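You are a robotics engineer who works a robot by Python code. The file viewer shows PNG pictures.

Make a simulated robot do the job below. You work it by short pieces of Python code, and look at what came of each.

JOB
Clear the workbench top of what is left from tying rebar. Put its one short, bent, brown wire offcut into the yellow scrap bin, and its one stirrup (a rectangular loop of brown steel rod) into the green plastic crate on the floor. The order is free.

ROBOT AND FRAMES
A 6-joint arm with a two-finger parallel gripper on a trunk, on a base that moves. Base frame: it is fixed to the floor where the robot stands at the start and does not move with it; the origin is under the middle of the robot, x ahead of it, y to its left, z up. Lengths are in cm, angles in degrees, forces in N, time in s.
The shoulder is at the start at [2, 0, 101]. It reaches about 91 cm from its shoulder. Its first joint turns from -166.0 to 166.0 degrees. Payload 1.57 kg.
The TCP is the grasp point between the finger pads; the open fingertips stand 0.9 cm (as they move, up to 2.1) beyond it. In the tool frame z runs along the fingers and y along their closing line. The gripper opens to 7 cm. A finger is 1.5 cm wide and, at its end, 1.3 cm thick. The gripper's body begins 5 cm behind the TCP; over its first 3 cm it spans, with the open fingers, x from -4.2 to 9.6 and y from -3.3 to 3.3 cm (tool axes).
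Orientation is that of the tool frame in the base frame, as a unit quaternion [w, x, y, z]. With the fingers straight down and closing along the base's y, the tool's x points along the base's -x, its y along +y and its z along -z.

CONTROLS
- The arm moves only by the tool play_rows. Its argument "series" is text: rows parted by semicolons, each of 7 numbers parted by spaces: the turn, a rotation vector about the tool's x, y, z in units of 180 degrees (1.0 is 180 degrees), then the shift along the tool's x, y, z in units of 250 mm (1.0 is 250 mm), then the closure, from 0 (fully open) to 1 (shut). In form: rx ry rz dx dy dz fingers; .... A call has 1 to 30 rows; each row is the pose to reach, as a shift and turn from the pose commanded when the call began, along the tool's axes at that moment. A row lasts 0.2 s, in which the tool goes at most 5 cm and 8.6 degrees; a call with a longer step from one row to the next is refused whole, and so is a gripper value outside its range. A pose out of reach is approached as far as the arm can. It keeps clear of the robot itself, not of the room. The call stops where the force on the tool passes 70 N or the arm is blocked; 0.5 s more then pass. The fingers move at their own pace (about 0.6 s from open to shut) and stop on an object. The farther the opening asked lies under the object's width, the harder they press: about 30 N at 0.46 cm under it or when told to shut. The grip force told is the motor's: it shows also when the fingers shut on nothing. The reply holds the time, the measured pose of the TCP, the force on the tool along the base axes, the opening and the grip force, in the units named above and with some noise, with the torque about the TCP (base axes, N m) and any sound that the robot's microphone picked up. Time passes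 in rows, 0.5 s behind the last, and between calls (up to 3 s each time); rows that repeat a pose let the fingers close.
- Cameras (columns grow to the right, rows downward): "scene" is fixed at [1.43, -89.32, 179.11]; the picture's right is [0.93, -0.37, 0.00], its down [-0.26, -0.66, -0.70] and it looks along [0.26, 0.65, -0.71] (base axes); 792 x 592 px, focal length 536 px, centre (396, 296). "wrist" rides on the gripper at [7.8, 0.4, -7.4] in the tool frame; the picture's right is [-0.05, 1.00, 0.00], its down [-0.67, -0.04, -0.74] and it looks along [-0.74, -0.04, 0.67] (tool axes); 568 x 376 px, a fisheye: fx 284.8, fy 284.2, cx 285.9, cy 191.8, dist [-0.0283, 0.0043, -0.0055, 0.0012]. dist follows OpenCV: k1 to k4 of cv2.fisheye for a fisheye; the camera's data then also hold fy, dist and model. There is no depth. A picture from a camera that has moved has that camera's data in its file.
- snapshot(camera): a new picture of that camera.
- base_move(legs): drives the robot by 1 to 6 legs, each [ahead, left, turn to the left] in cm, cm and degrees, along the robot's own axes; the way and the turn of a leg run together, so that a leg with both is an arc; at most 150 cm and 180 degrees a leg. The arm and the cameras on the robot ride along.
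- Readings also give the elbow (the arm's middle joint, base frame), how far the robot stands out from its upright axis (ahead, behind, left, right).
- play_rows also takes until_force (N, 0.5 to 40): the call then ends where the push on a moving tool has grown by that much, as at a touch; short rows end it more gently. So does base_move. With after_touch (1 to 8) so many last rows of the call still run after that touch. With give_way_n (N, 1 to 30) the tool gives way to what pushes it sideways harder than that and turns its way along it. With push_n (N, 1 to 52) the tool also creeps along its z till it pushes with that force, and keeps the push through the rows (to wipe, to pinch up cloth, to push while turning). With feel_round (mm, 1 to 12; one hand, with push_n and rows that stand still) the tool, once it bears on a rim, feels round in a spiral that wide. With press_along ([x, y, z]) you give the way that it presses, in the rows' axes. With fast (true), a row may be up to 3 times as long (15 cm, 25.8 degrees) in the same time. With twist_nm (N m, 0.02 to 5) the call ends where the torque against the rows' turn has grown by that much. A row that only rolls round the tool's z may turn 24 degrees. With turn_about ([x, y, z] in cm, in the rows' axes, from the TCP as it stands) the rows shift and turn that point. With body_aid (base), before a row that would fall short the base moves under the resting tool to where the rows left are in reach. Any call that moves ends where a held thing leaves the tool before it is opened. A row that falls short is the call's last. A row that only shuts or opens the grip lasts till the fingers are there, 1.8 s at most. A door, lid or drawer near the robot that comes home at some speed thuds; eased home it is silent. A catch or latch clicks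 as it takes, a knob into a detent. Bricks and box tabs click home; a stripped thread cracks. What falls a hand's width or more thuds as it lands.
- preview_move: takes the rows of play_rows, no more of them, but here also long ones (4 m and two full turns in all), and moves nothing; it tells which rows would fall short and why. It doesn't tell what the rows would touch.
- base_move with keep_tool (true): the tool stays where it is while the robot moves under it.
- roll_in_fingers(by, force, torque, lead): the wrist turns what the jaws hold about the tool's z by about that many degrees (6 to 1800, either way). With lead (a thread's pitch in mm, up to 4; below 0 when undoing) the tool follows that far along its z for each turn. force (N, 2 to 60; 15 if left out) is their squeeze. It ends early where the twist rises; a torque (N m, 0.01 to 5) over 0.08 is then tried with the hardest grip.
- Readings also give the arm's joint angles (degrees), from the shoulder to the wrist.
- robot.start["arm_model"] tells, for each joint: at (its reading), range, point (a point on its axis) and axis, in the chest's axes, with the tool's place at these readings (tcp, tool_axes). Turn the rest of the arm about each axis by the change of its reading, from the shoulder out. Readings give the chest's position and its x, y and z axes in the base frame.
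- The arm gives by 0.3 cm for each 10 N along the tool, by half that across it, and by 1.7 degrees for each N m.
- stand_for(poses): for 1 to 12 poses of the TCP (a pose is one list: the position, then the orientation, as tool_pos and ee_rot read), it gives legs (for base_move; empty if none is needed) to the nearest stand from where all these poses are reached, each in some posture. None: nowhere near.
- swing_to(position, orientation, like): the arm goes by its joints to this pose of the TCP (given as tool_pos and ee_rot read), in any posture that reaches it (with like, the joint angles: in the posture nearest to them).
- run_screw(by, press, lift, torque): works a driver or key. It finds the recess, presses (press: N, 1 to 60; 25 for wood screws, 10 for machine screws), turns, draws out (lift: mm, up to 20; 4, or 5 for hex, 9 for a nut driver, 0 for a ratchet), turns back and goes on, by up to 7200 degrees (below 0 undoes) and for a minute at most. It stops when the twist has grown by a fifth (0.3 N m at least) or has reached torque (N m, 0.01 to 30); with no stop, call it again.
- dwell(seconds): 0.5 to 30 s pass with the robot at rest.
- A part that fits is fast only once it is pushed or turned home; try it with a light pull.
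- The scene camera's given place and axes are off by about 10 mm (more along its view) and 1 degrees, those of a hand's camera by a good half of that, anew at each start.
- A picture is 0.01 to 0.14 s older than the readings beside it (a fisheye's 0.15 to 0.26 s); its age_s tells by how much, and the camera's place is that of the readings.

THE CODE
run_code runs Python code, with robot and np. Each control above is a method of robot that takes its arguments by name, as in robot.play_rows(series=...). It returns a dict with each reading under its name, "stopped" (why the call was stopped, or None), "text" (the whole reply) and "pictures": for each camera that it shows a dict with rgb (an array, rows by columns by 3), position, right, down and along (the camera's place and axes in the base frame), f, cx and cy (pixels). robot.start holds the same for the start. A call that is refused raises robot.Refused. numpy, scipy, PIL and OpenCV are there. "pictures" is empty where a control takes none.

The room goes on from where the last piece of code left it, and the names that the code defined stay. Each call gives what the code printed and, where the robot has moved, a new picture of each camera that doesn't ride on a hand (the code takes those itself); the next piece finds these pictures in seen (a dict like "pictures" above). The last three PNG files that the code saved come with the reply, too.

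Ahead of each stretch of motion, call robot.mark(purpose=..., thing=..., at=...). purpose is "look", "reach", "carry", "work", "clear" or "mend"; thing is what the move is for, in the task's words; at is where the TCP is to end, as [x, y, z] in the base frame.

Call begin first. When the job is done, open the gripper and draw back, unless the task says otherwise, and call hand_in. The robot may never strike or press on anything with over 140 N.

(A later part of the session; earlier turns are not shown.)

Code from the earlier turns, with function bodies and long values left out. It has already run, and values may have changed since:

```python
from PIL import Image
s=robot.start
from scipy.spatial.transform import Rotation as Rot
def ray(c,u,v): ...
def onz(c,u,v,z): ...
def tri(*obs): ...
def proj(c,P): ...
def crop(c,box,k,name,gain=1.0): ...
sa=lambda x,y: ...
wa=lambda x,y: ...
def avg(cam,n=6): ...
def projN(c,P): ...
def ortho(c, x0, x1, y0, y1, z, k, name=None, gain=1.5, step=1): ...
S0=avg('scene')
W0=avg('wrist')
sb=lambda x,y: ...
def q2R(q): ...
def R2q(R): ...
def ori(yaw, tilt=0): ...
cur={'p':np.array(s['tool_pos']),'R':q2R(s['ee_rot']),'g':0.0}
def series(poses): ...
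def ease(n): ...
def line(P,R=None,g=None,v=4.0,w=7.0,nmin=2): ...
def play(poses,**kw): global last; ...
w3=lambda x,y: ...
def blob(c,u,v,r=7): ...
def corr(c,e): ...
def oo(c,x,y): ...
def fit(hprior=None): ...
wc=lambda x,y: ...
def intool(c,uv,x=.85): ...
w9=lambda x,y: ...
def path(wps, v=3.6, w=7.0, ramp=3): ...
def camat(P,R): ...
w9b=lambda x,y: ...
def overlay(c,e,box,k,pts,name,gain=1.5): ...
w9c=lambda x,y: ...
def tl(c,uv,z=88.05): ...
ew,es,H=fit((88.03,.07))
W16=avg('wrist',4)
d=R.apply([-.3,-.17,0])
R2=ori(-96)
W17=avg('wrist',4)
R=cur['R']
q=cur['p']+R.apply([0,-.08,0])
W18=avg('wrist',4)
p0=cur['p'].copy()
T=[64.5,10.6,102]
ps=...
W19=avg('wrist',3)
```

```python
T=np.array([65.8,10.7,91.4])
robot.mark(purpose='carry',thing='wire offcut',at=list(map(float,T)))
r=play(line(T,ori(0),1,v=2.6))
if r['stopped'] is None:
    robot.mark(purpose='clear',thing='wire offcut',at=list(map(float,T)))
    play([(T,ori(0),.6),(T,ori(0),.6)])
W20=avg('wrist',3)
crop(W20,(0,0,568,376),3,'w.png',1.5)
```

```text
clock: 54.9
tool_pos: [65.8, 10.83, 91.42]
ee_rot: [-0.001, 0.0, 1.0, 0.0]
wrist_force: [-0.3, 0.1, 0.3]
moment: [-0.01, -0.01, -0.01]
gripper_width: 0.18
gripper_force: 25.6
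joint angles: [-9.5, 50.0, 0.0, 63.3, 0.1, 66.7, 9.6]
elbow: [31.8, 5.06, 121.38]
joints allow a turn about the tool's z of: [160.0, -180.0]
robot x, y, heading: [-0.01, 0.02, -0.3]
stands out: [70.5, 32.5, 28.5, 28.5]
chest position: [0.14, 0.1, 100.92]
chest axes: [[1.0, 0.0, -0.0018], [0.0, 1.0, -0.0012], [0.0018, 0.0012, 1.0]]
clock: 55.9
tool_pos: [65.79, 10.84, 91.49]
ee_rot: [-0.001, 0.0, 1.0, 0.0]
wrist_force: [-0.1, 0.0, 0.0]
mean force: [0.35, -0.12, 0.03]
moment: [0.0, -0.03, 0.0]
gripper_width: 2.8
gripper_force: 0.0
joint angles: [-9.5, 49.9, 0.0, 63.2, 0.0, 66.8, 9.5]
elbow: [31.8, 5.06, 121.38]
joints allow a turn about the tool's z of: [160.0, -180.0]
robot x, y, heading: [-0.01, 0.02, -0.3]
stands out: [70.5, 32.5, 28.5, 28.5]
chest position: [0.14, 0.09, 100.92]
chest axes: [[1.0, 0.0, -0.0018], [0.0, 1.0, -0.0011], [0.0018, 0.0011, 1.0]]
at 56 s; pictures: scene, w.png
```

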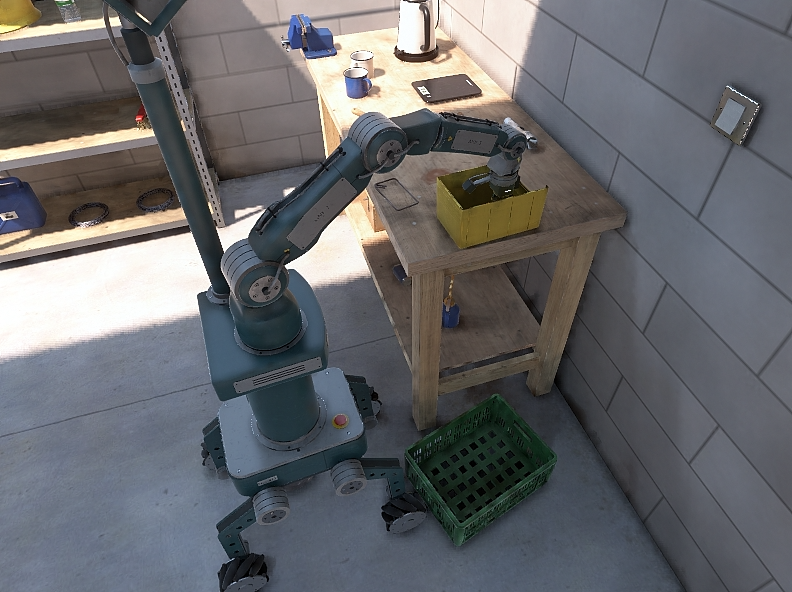

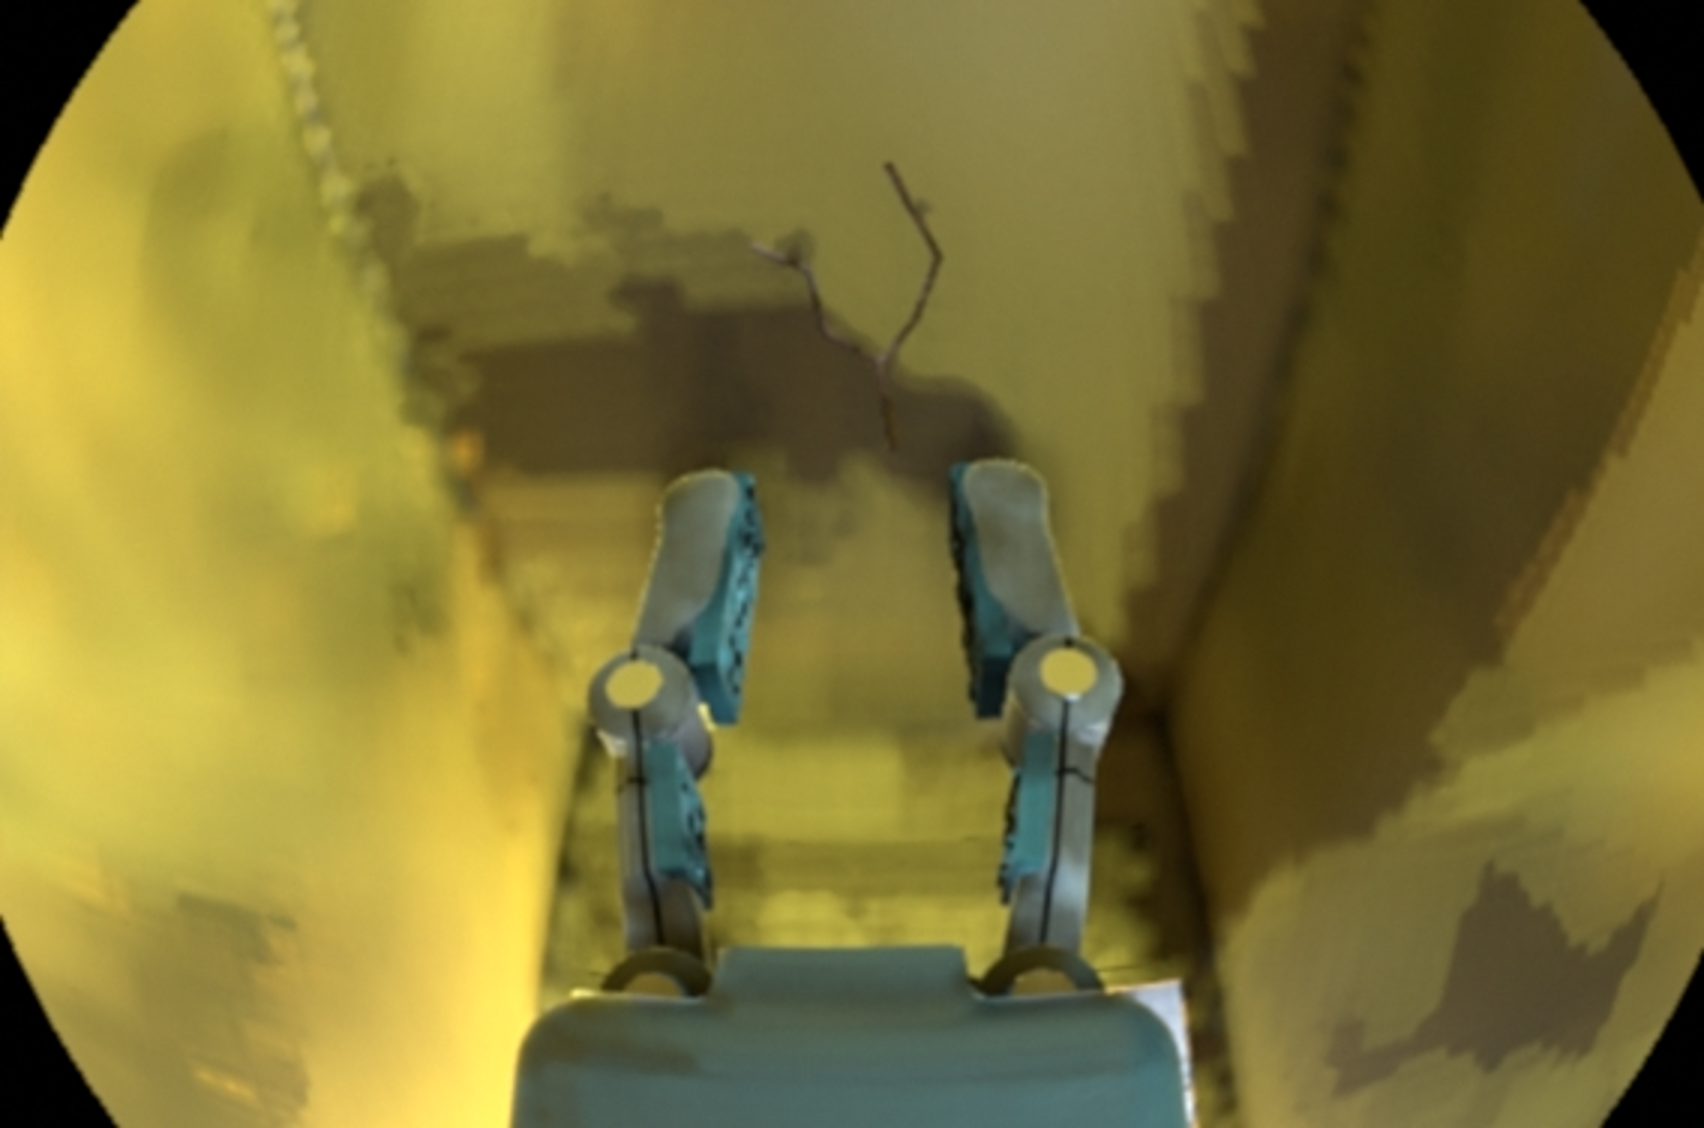

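```python
cS=corr(S0,es)
Image.fromarray(np.hstack([ortho(corr(W0,ew),37,53,20,41,H+.25,45),ortho(cS,37,53,20,41,H+.25,45)])).save('a.png')
sc=lambda x,y:(370+x/6-.5,370+y/6-.5)
rim=[sc(208,478),sc(758,138),sc(1128,515),sc(530,950)]
for z in(12,14,16): print(z,[onz(cS,*q,z) for q in rim])
print('bottom',onz(cS,*sc(528,1058),0),onz(cS,*sc(1068,672),0),'inner far',onz(cS,*sc(742,305),.5))
print('rim by two views',tri((cS,*rim[3]),(corr(W0,ew),*wa(268,55))))
print('legs',[onz(cS,*sb(*q),0) for q in [(838,861),(872,853),(1071,793),(1103,783)]])
Image.fromarray(np.hstack([ortho(cS,15,95,-55,20,14,10,step=10),ortho(corr(W0,ew),15,95,-55,20,14,10,step=10,gain=2.5)])).save('b.png')
am=s['arm_model'];CP=np.array(s['chest position'])
def fk(q):
    Rr=Rot.identity();t=np.zeros(3);pts=[]
    for i in range(7):
        a=np.array(am['axis'][i]);pt=np.array(am['point'][i]);pts.append(Rr.apply(pt)+t+CP)
        Ri=Rot.from_rotvec(a*np.radians(q[i]-am['at'][i]));t=Rr.apply(pt-Ri.apply(pt))+t;Rr=Rr*Ri
    return Rr.apply(am['tcp'])+t+CP,Rr*Rot.from_matrix(np.array(am['tool_axes']).T),pts
print(fk(last['joint angles'])[0])
for q2 in(100,110,117):
  for q3,q5 in[(30,20),(40,15),(45,10),(50,5),(45,0),(60,0)]:
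    P,Rr,pts=fk([25,q2,0,q3,0,q5,0]);print(q2,q3,q5,P,'r',round(np.hypot(*P[:2]),1),'z axis',Rr.apply([0,0,1]))
```

```text
12 [array([32.56, -4.2 , 12.  ]), array([71.56,  4.33, 12.  ]), array([ 78.66, -24.86,  12.  ]), array([ 38.1 , -34.07,  12.  ])]
14 [array([32.19, -5.19, 14.  ]), array([70.72,  3.23, 14.  ]), array([ 77.73, -25.61,  14.  ]), array([ 37.66, -34.71,  14.  ])]
16 [array([31.83, -6.19, 16.  ]), array([69.88,  2.13, 16.  ]), array([ 76.81, -26.36,  16.  ]), array([ 37.23, -35.34,  16.  ])]
bottom [ 38.21 -35.26   0.  ] [ 75.77 -27.4    0.  ] inner far [69.66  0.19  0.5 ]
rim by two views (array([ 37.41, -35.49,  16.49]), [0.28, 0.28])
legs [array([42.49,  6.99,  0.  ]), array([48.97,  6.19,  0.  ]), array([89.78,  3.94,  0.  ]), array([96.7 ,  3.63,  0.  ])]
[65.83 10.61 91.78]
100 30 20 [ 69.58 -31.45  54.28] r 76.4 z axis [ 0.45 -0.21 -0.87]
100 40 15 [ 64.67 -29.15  48.63] r 70.9 z axis [ 0.38 -0.18 -0.91]
100 45 10 [ 62.61 -28.18  46.47] r 68.7 z axis [ 0.38 -0.18 -0.91]
100 50 5 [ 60.39 -27.14  44.51] r 66.2 z axis [ 0.38 -0.18 -0.91]
100 45 0 [ 65.22 -29.41  48.13] r 71.5 z axis [ 0.52 -0.24 -0.82]
100 60 0 [ 54.12 -24.22  40.64] r 59.3 z axis [ 0.31 -0.14 -0.94]
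110 30 20 [ 61.22 -27.53  42.07] r 67.1 z axis [ 0.31 -0.14 -0.94]
110 40 15 [ 55.49 -24.85  37.45] r 60.8 z axis [ 0.24 -0.11 -0.97]
110 45 10 [ 53.12 -23.74  35.71] r 58.2 z axis [ 0.24 -0.11 -0.97]
110 50 5 [ 50.63 -22.57  34.21] r 55.4 z axis [ 0.24 -0.11 -0.97]
110 45 0 [ 55.96 -25.07  36.85] r 61.3 z axis [ 0.38 -0.18 -0.91]
110 60 0 [ 43.85 -19.41  31.59] r 48.0 z axis [ 0.16 -0.07 -0.98]
117 30 20 [ 54.28 -24.28  34.56] r 59.5 z axis [ 0.2  -0.09 -0.97]
117 40 15 [ 48.09 -21.38  30.75] r 52.6 z axis [ 0.13 -0.06 -0.99]
117 45 10 [ 45.54 -20.2   29.34] r 49.8 z axis [ 0.13 -0.06 -0.99]
117 50 5 [ 42.9  -18.96  28.19] r 46.9 z axis [ 0.13 -0.06 -0.99]
117 45 0 [ 48.48 -21.57  30.09] r 53.1 z axis [ 0.28 -0.13 -0.95]
117 60 0 [ 35.88 -15.69  26.51] r 39.2 z axis [ 0.05 -0.02 -1.  ]
at 56 s; pictures: a.png, b.png
```

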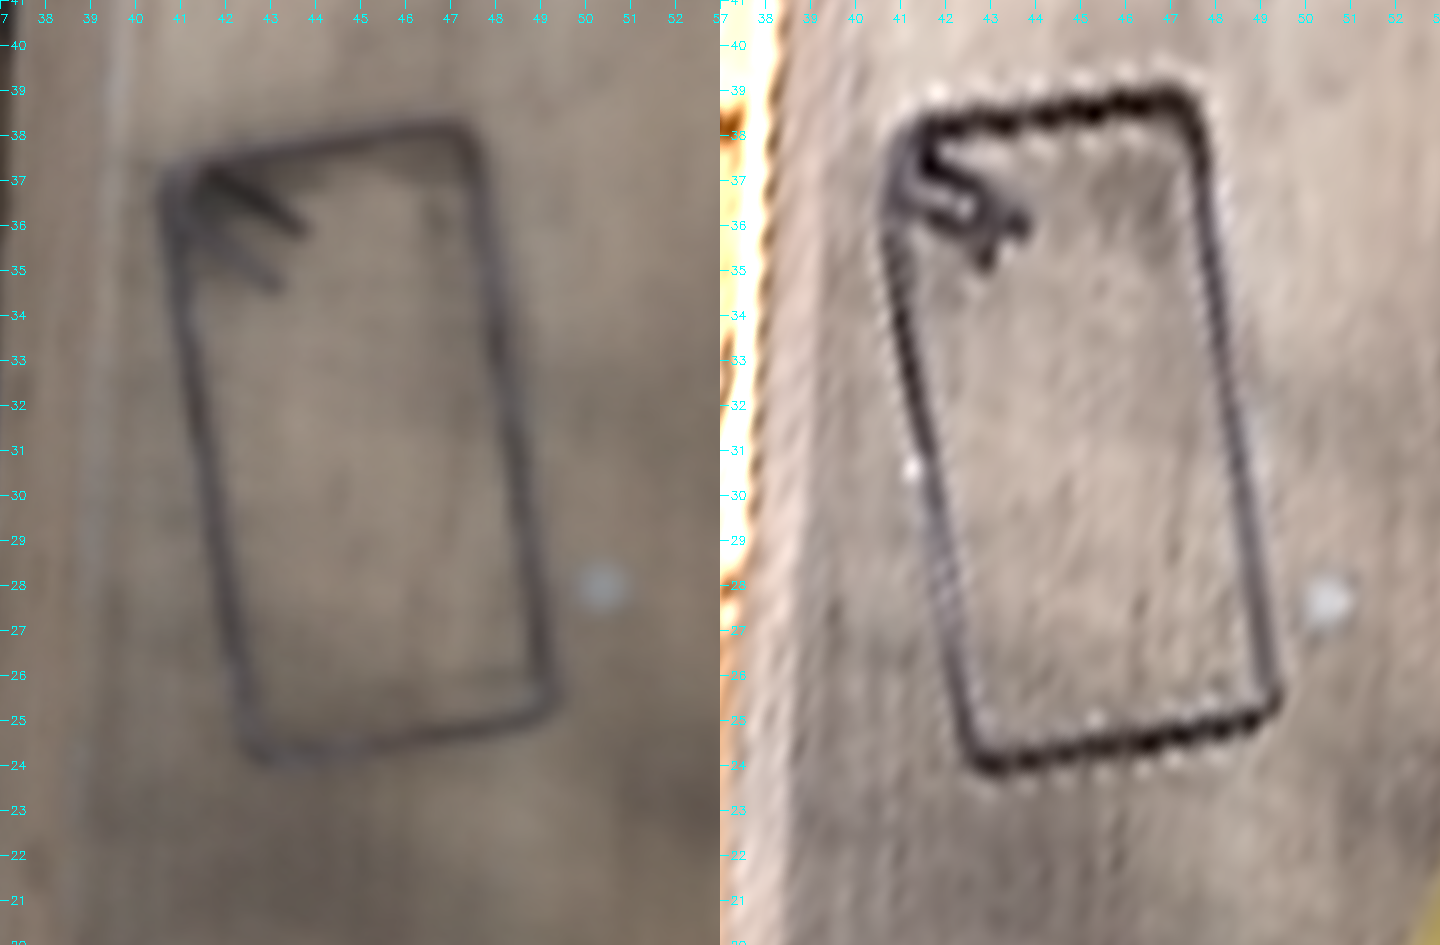

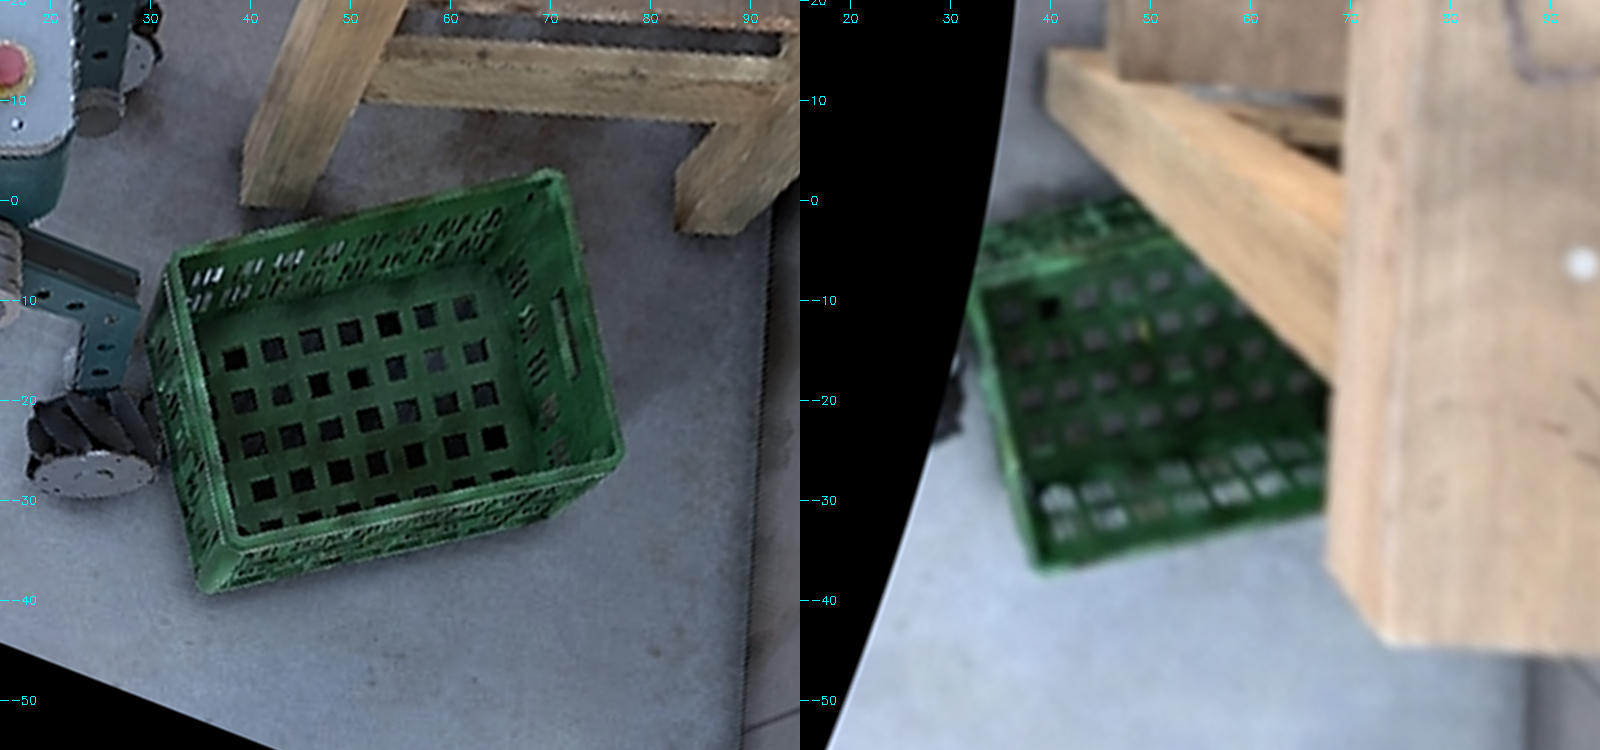

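```python
for xy,tilt in[((47,-15),0),((47,-15),-10),((50,-16),-15)]:
    ps=[([65,10,107],ori(0),.6),([48,34,95],ori(-83),.6),([42,10,97],ori(-50),.6),([*xy,90],ori(-10),.6)]+[([*xy,z],ori(-10,tilt),.6) for z in(70,50,44,40,37,34,32,30,28)]
    print(xy,tilt,ori(-10,tilt).apply([0,0,1]),robot.preview_move(series=series(ps))['text'],'\n')
```

```text
(47, -15) 0 [ 0.  0. -1.] would fall short: row 13 (row 13: joint 2 at its end (1 is at the shoulder); short by 1.7 cm and 0.0 degrees; no clear posture reaches the last pose from here; it does with the base 10.0 cm ahead and 0.0 to the left; with body_aid the robot looks for a place from which the rows are in reach) 

(47, -15) -10 [ 0.17 -0.03 -0.98] would fall short: row 13 (row 13: joint 2 at its end (1 is at the shoulder); short by 0.5 cm and 0.0 degrees; no clear posture reaches the last pose from here; it does with the base 10.0 cm ahead and 0.0 to the left; with body_aid the robot looks for a place from which the rows are in reach) 

(50, -16) -15 [ 0.25 -0.04 -0.97] would fall short: row 13 (row 13: joint 2 at its end (1 is at the shoulder); short by 1.5 cm and 0.0 degrees; no clear posture reaches the last pose from here; it does with the base 10.0 cm ahead and 0.0 to the left; with body_aid the robot looks for a place from which the rows are in reach)
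at 56 s; pictures: scene
```

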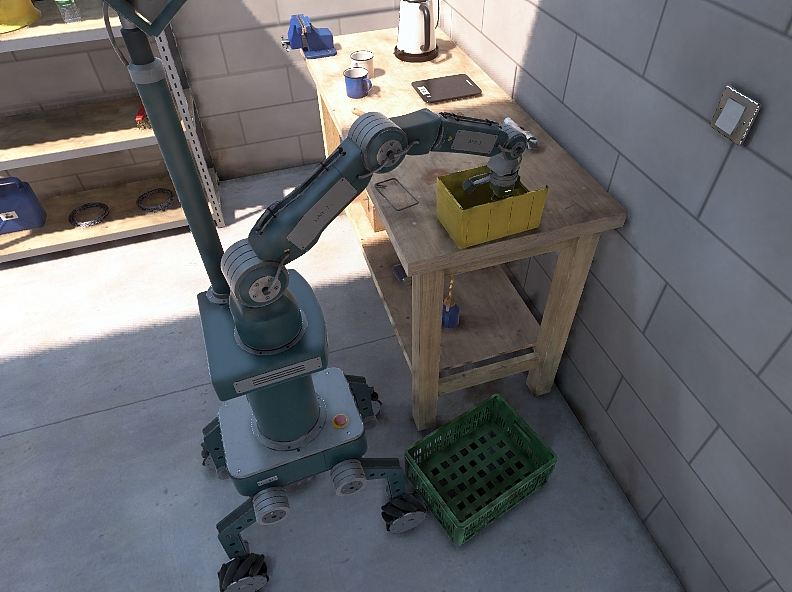

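```python
T=[47.85,34.3,94.0]
ps=path([([65.8,10.7,98.5],ori(0),.6),([64.5,12.5,104.5],ori(-12),.6),([59,20,106],ori(-38),.6),([51,30.5,101.5],ori(-72),.6),(T,ori(-83),.6)],v=4,w=7.5,ramp=2)
print(len(ps),robot.preview_move(series=series(ps))['text'])
robot.mark(purpose='reach',thing='stirrup',at=[47.85,34.3,90.2])
play(ps)
W21=avg('wrist',4);W21['T']=(np.array(last['tool_pos']),q2R(last['ee_rot']))
crop(W21,(0,0,568,376),3,'w.png',1.3)
Image.fromarray(ortho(corr(W21,ew),37,53,20,41,H+.55,50)).save('a.png')
```

```text
16 every row is in reach
clock: 59.6
tool_pos: [47.81, 34.36, 93.9]
ee_rot: [0.003, 0.662, 0.749, 0.004]
wrist_force: [0.9, -0.2, 0.4]
moment: [-0.02, 0.03, -0.01]
gripper_width: 2.8
gripper_force: 0.1
joint angles: [-36.7, 35.6, 0.0, 85.2, -0.1, 58.8, 119.8]
elbow: [21.34, 14.63, 128.33]
joints allow a turn about the tool's z of: [50.0, -290.0]
robot x, y, heading: [-0.01, 0.02, -0.3]
stands out: [53.5, 32.6, 44.9, 28.5]
chest position: [0.04, 0.08, 100.78]
chest axes: [[1.0, 0.0, -0.0013], [0.0, 1.0, -0.0021], [0.0013, 0.0021, 1.0]]
at 60 s; pictures: scene, w.png, a.png
```

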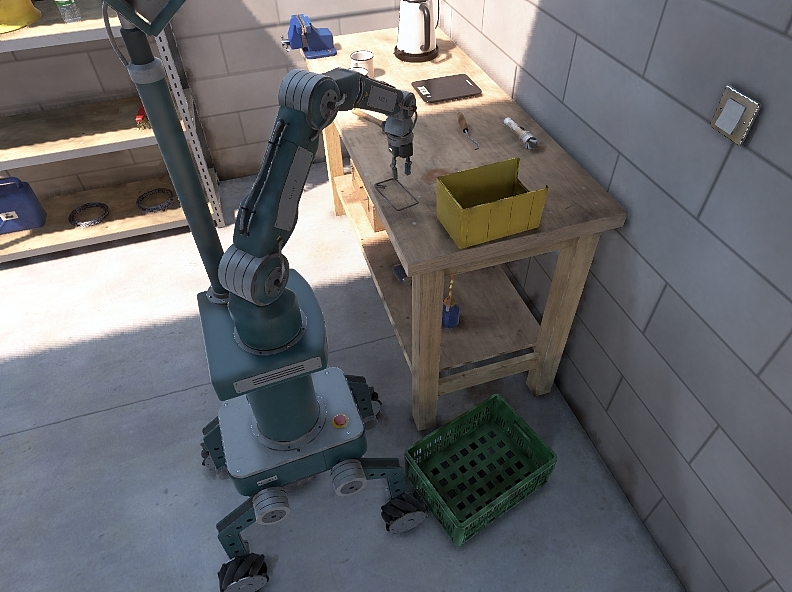

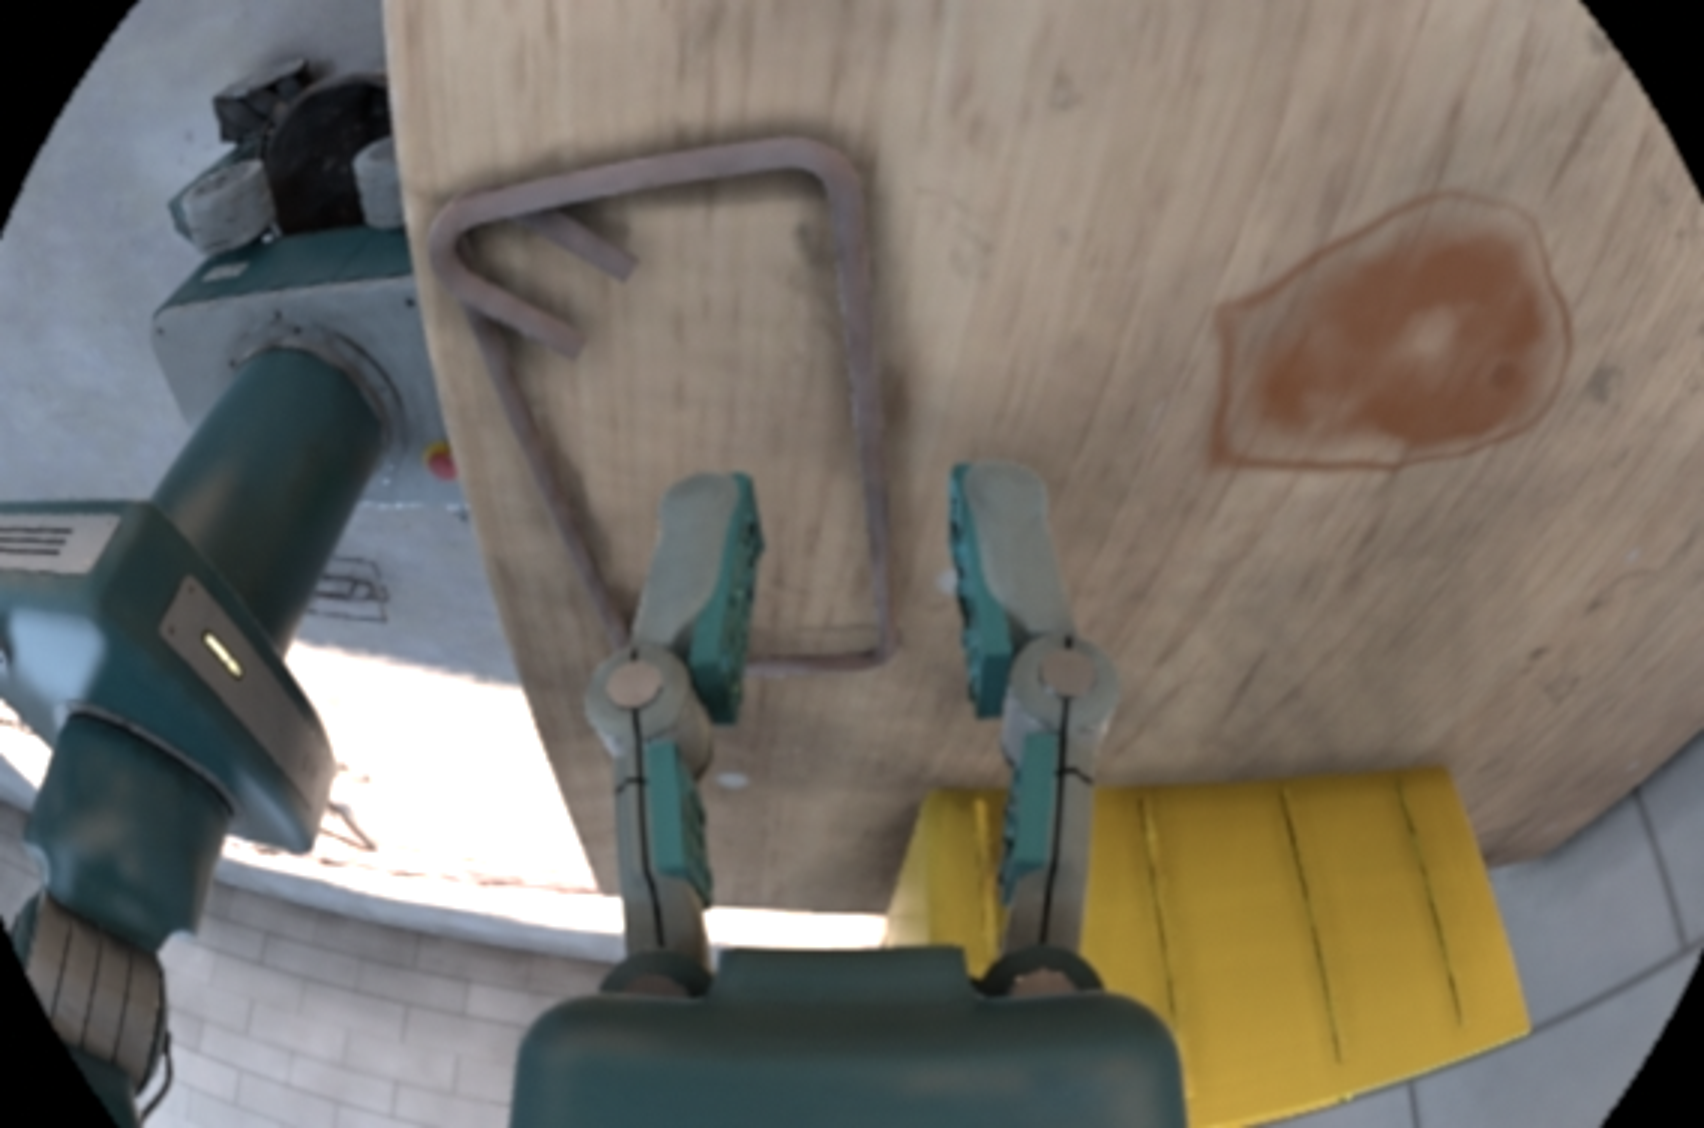

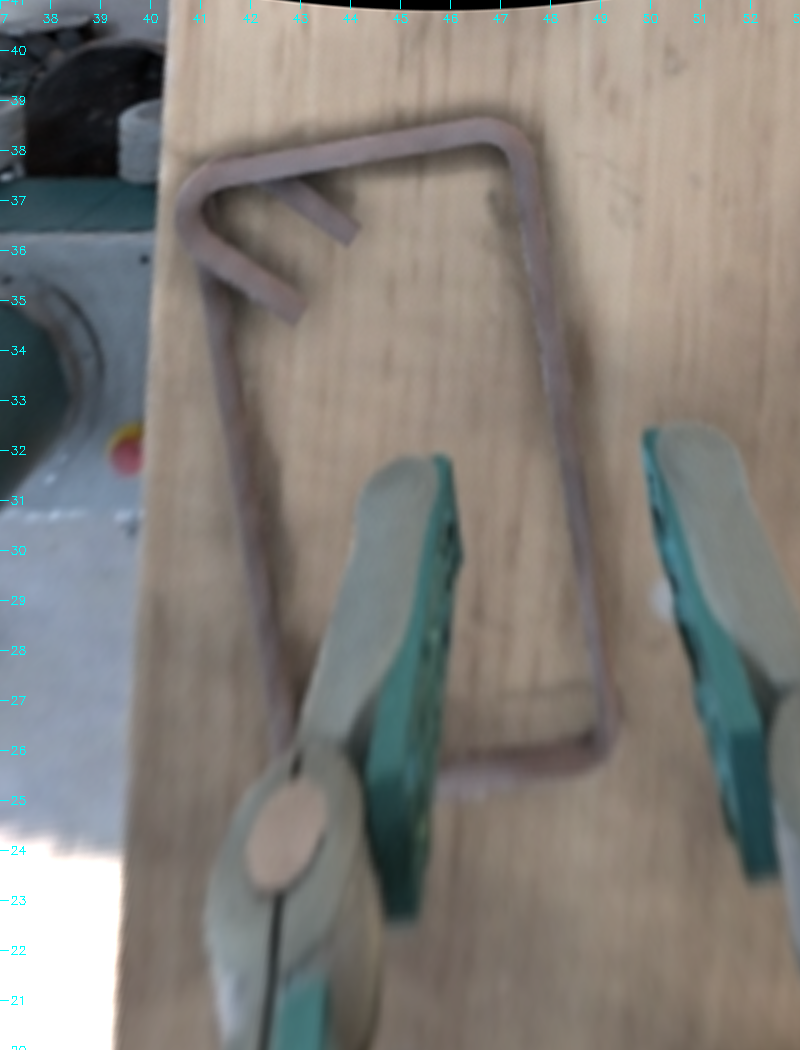

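```python
R=cur['R'];xy=[47.92,34.3]
ps=[(np.r_[xy,z],R,.76) for z in[93.5,93,92.5,92,91.5,91.05,90.7,90.45,90.3]+list(np.arange(90.18,89.5,-.1))]
play(ps,until_force=2.5)
if abs(last['tool_pos'][2]-90.05)<.35:
    cur['R']=R;q=cur['p'].copy()
    play([(q,R,1.0),(q,R,1.0),(q,R,1.0)])
W22=avg('wrist',4)
crop(W22,(0,0,568,376),3,'w.png',1.3)
```

```text
clock: 62.7
tool_pos: [47.97, 34.46, 90.01]
ee_rot: [0.001, 0.663, 0.749, 0.003]
wrist_force: [0.7, -0.3, 1.8]
moment: [-0.02, 0.01, 0.04]
gripper_width: 1.67
gripper_force: 0.1
joint angles: [-36.8, 38.7, 0.0, 86.3, -0.2, 54.6, 119.8]
elbow: [22.72, 15.66, 126.69]
joints allow a turn about the tool's z of: [50.0, -290.0]
robot x, y, heading: [-0.01, 0.02, -0.3]
stands out: [53.8, 32.6, 45.0, 28.5]
chest position: [0.04, 0.07, 100.78]
chest axes: [[1.0, 0.0, -0.0013], [0.0, 1.0, -0.002], [0.0013, 0.002, 1.0]]
stopped in row 13: the force on the tool changed by as much as was asked; the commanded pose now lies on the row's line, as far along as the tool got
clock: 63.9
tool_pos: [47.93, 34.41, 90.0]
ee_rot: [0.001, 0.662, 0.749, 0.002]
wrist_force: [-0.1, 0.2, -0.3]
mean force: [0.08, 0.0, 0.5]
moment: [0.01, -0.02, -0.01]
gripper_width: 0.5
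gripper_force: 28.6
joint angles: [-36.8, 38.7, 0.0, 86.4, -0.2, 54.6, 119.8]
elbow: [22.72, 15.66, 126.69]
joints allow a turn about the tool's z of: [50.0, -290.0]
robot x, y, heading: [-0.01, 0.02, -0.3]
stands out: [53.7, 32.6, 45.0, 28.5]
chest position: [0.04, 0.08, 100.78]
chest axes: [[1.0, 0.0, -0.0013], [0.0, 1.0, -0.0021], [0.0013, 0.0021, 1.0]]
at 64 s; pictures: scene, w.png
```

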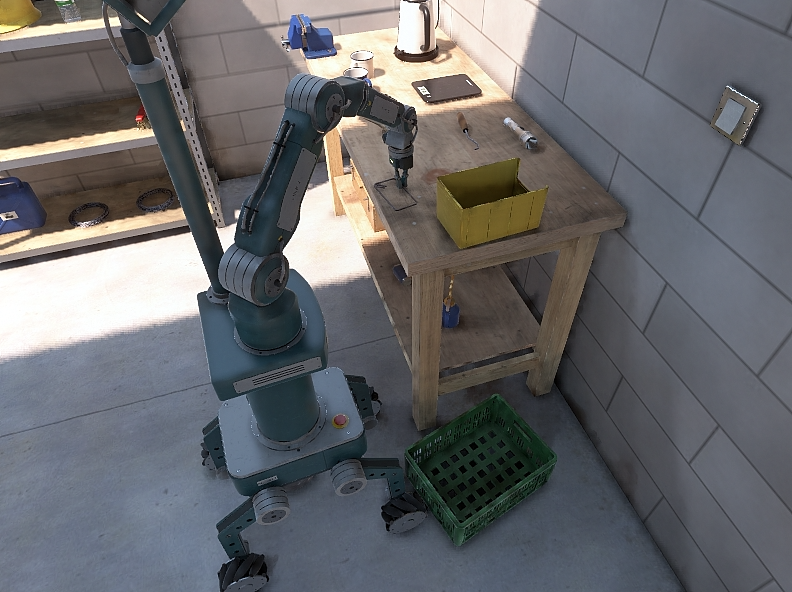

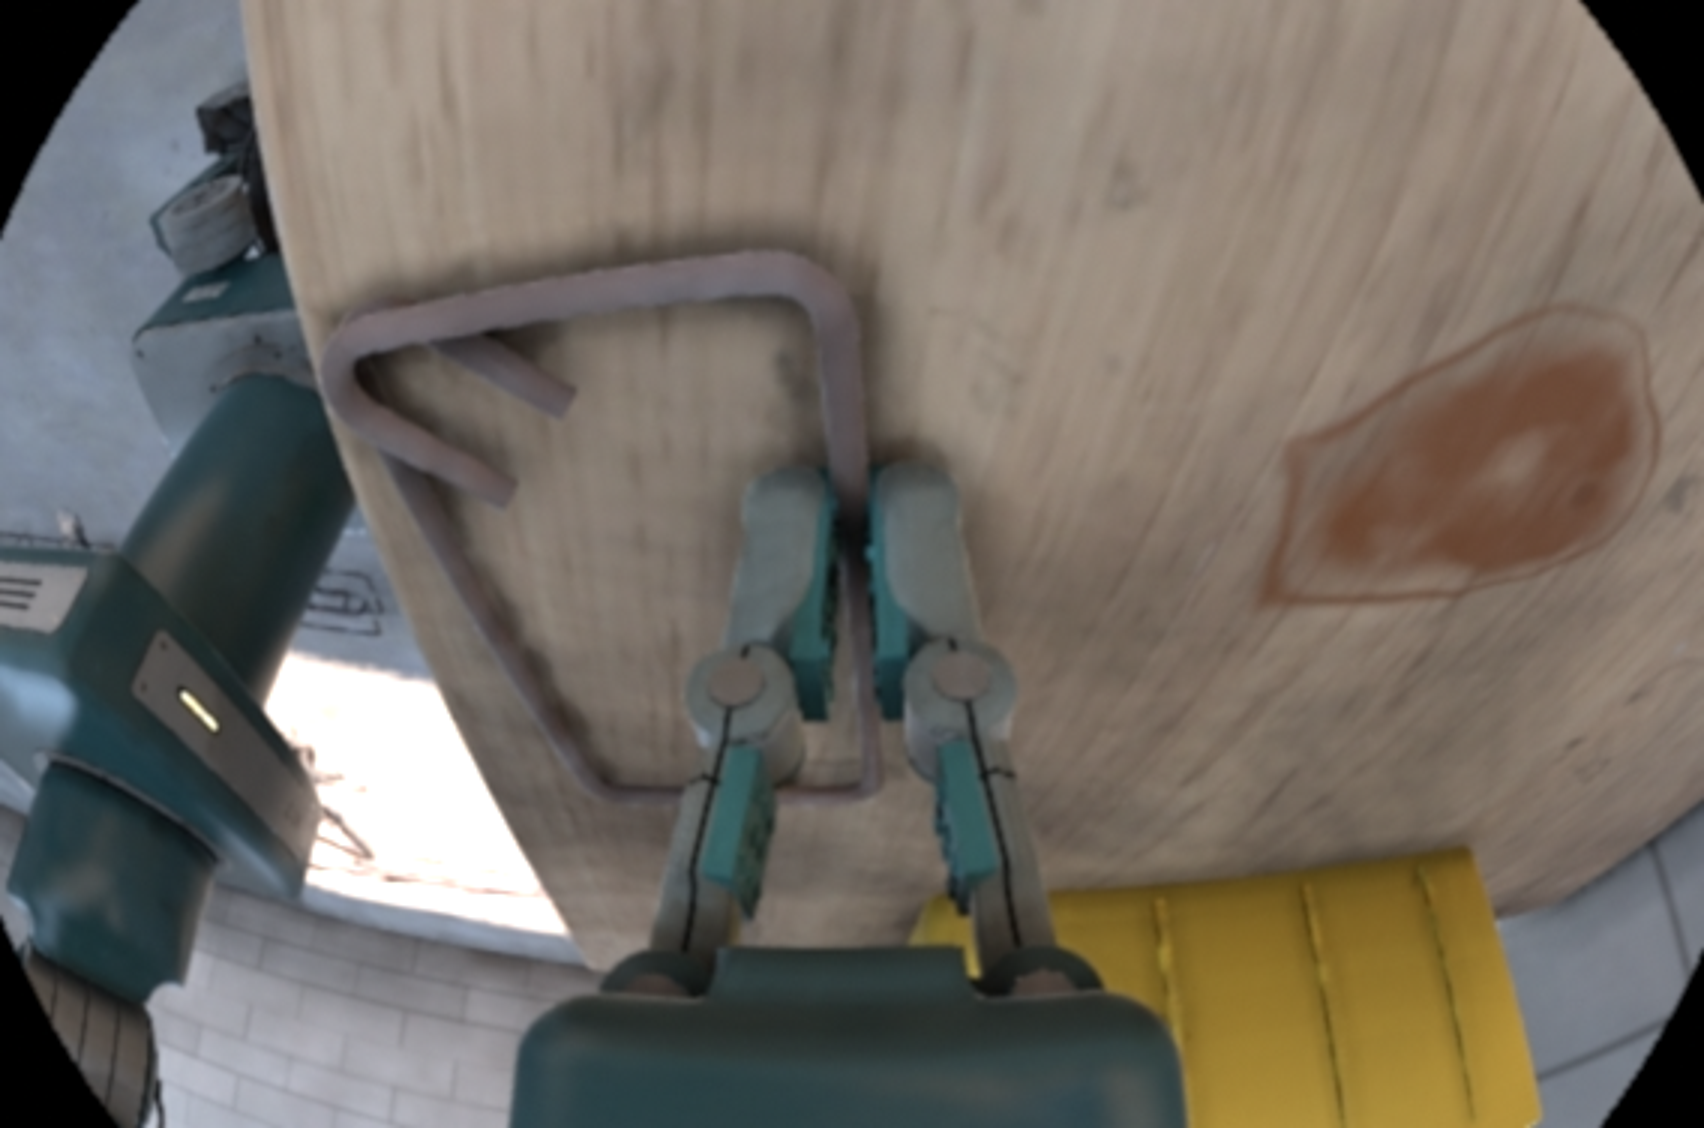

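```python
robot.mark(purpose='carry',thing='stirrup',at=[47.5,-15,30.3])
play(line(cur['p']+[0,0,5],R,1,v=1.6))
W23=avg('wrist',4)
crop(W23,(0,0,568,376),3,'w.png',1.3)
```

```text
clock: 65.3
tool_pos: [47.91, 34.33, 95.09]
ee_rot: [0.001, 0.662, 0.749, 0.002]
wrist_force: [-1.1, 0.3, 0.0]
moment: [0.01, -0.02, -0.01]
gripper_width: 0.5
gripper_force: 28.4
joint angles: [-36.7, 35.1, 0.0, 83.8, -0.2, 60.7, 119.7]
elbow: [21.16, 14.3, 128.42]
joints allow a turn about the tool's z of: [50.0, -290.0]
robot x, y, heading: [-0.01, 0.02, -0.3]
stands out: [53.6, 32.6, 45.0, 28.5]
chest position: [0.04, 0.08, 100.78]
chest axes: [[1.0, 0.0, -0.0013], [0.0, 1.0, -0.0021], [0.0013, 0.0021, 1.0]]
at 65 s; pictures: scene, w.png
```

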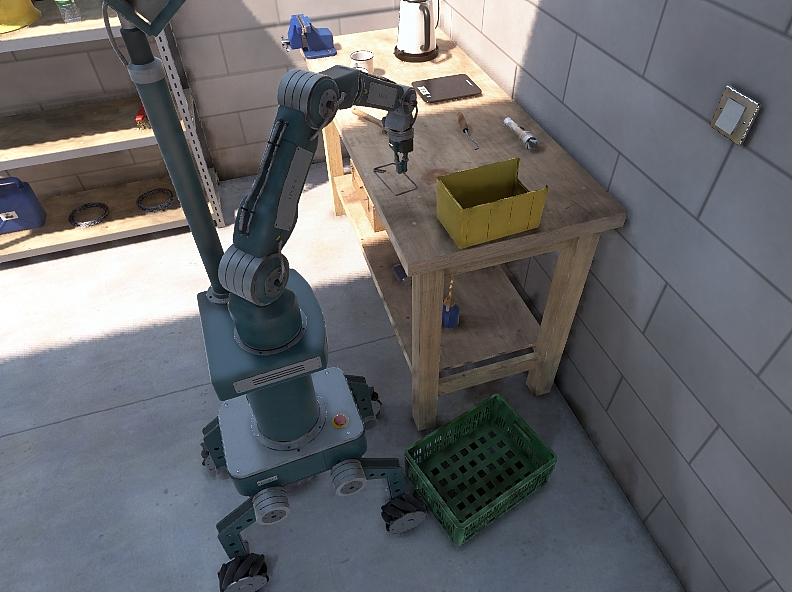

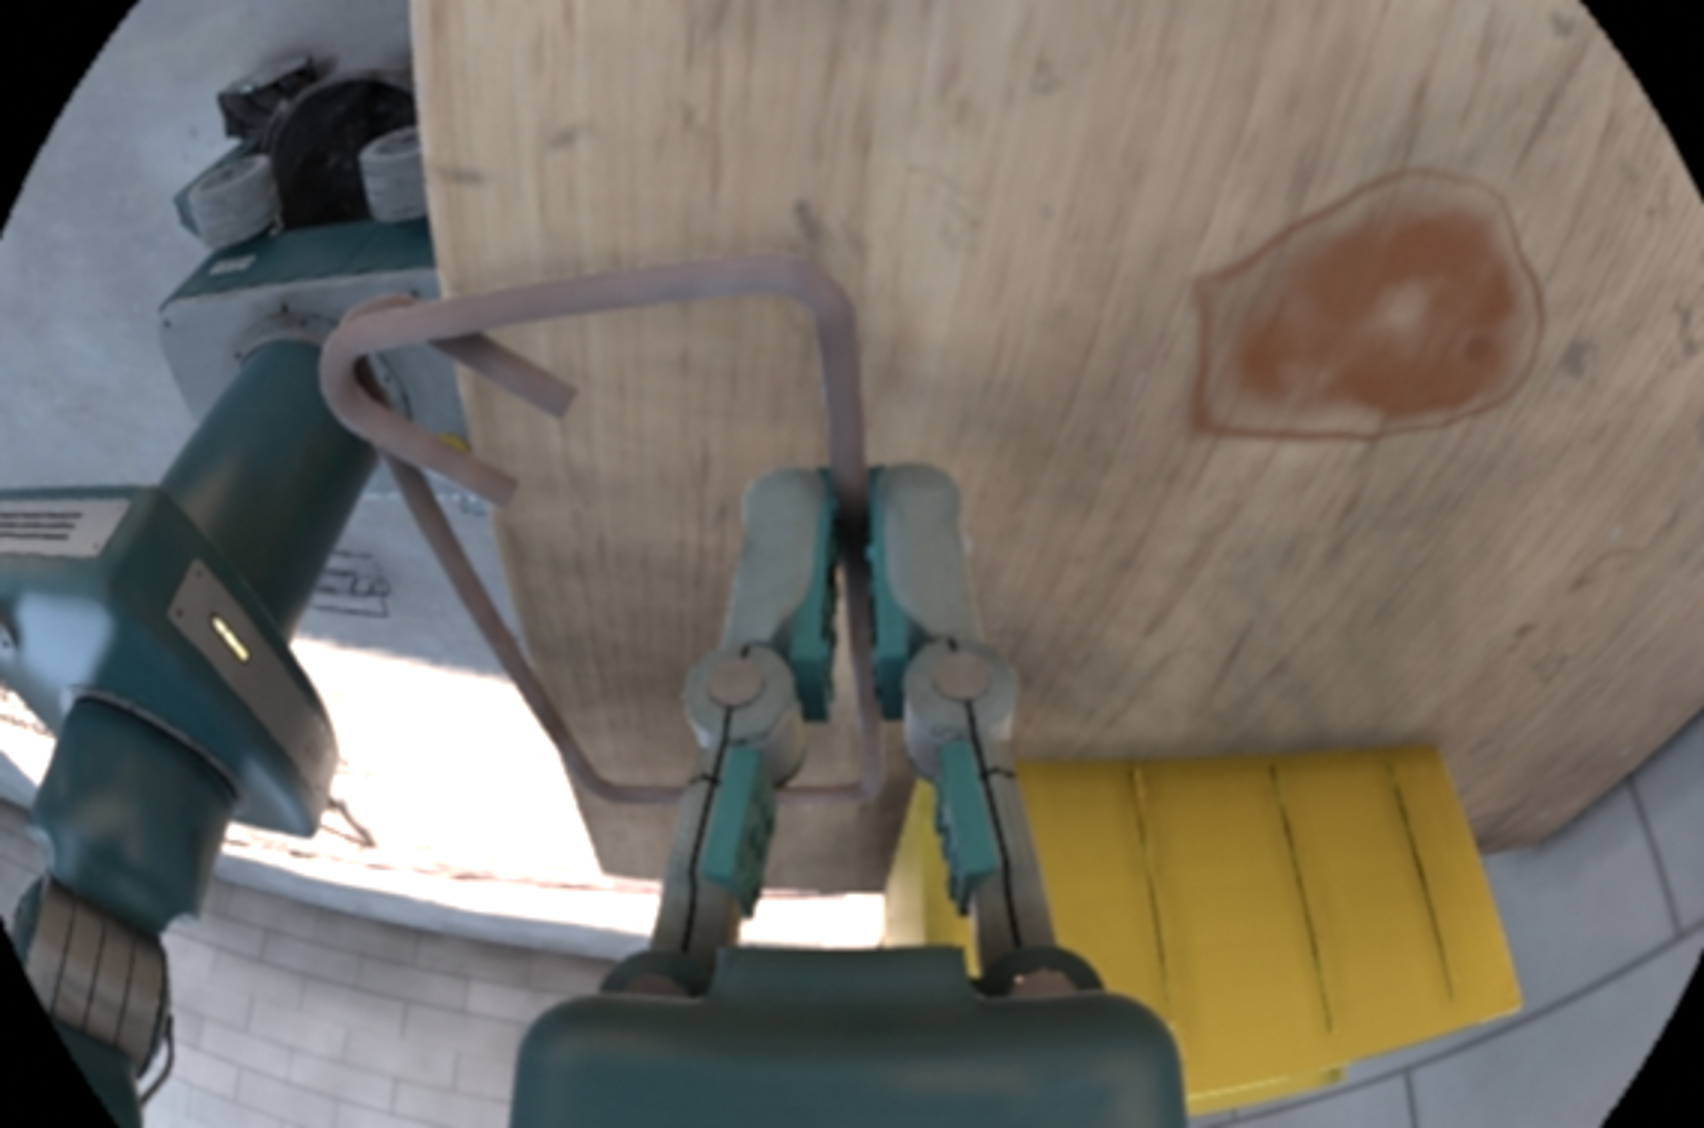

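```python
T=[47.5,-15,48]
ps=path([([44.6,26,97],ori(-83),1),([43.7,14,97.3],ori(-83),1),([43.7,1,97],ori(-80),1),([45.5,-11,93.5],ori(-62),1),([47.3,-15,82],ori(-40),1),(T,ori(0),1)],v=4.1,w=7.5,ramp=3)
print(len(ps),robot.preview_move(series=series(ps))['text'])
robot.mark(purpose='carry',thing='stirrup',at=[47.5,-15,30.5])
play(ps)
W24=avg('wrist',4);W24['T']=(np.array(last['tool_pos']),q2R(last['ee_rot']))
crop(W24,(0,0,568,376),3,'w.png',1.3)
Image.fromarray(ortho(corr(W24,ew),25,85,-45,10,15.5,16,step=5)).save('a.png')
```

```text
26 every row is in reach
clock: 71.6
tool_pos: [47.65, -15.05, 48.17]
ee_rot: [0.001, 0.0, 1.0, 0.0]
wrist_force: [-0.2, 0.0, -0.7]
moment: [0.01, -0.01, -0.02]
gripper_width: 0.5
gripper_force: 28.6
joint angles: [18.3, 83.2, 0.0, 84.1, 0.9, 12.6, -19.2]
elbow: [36.53, -11.38, 101.62]
joints allow a turn about the tool's z of: [190.0, -150.0]
robot x, y, heading: [-0.01, 0.02, -0.3]
stands out: [53.0, 32.4, 28.5, 28.5]
chest position: [0.21, -0.01, 100.83]
chest axes: [[1.0, 0.0, -0.0016], [0.0, 1.0, 0.0001], [0.0016, -0.0001, 1.0]]
at 72 s; pictures: scene, w.png, a.png
```

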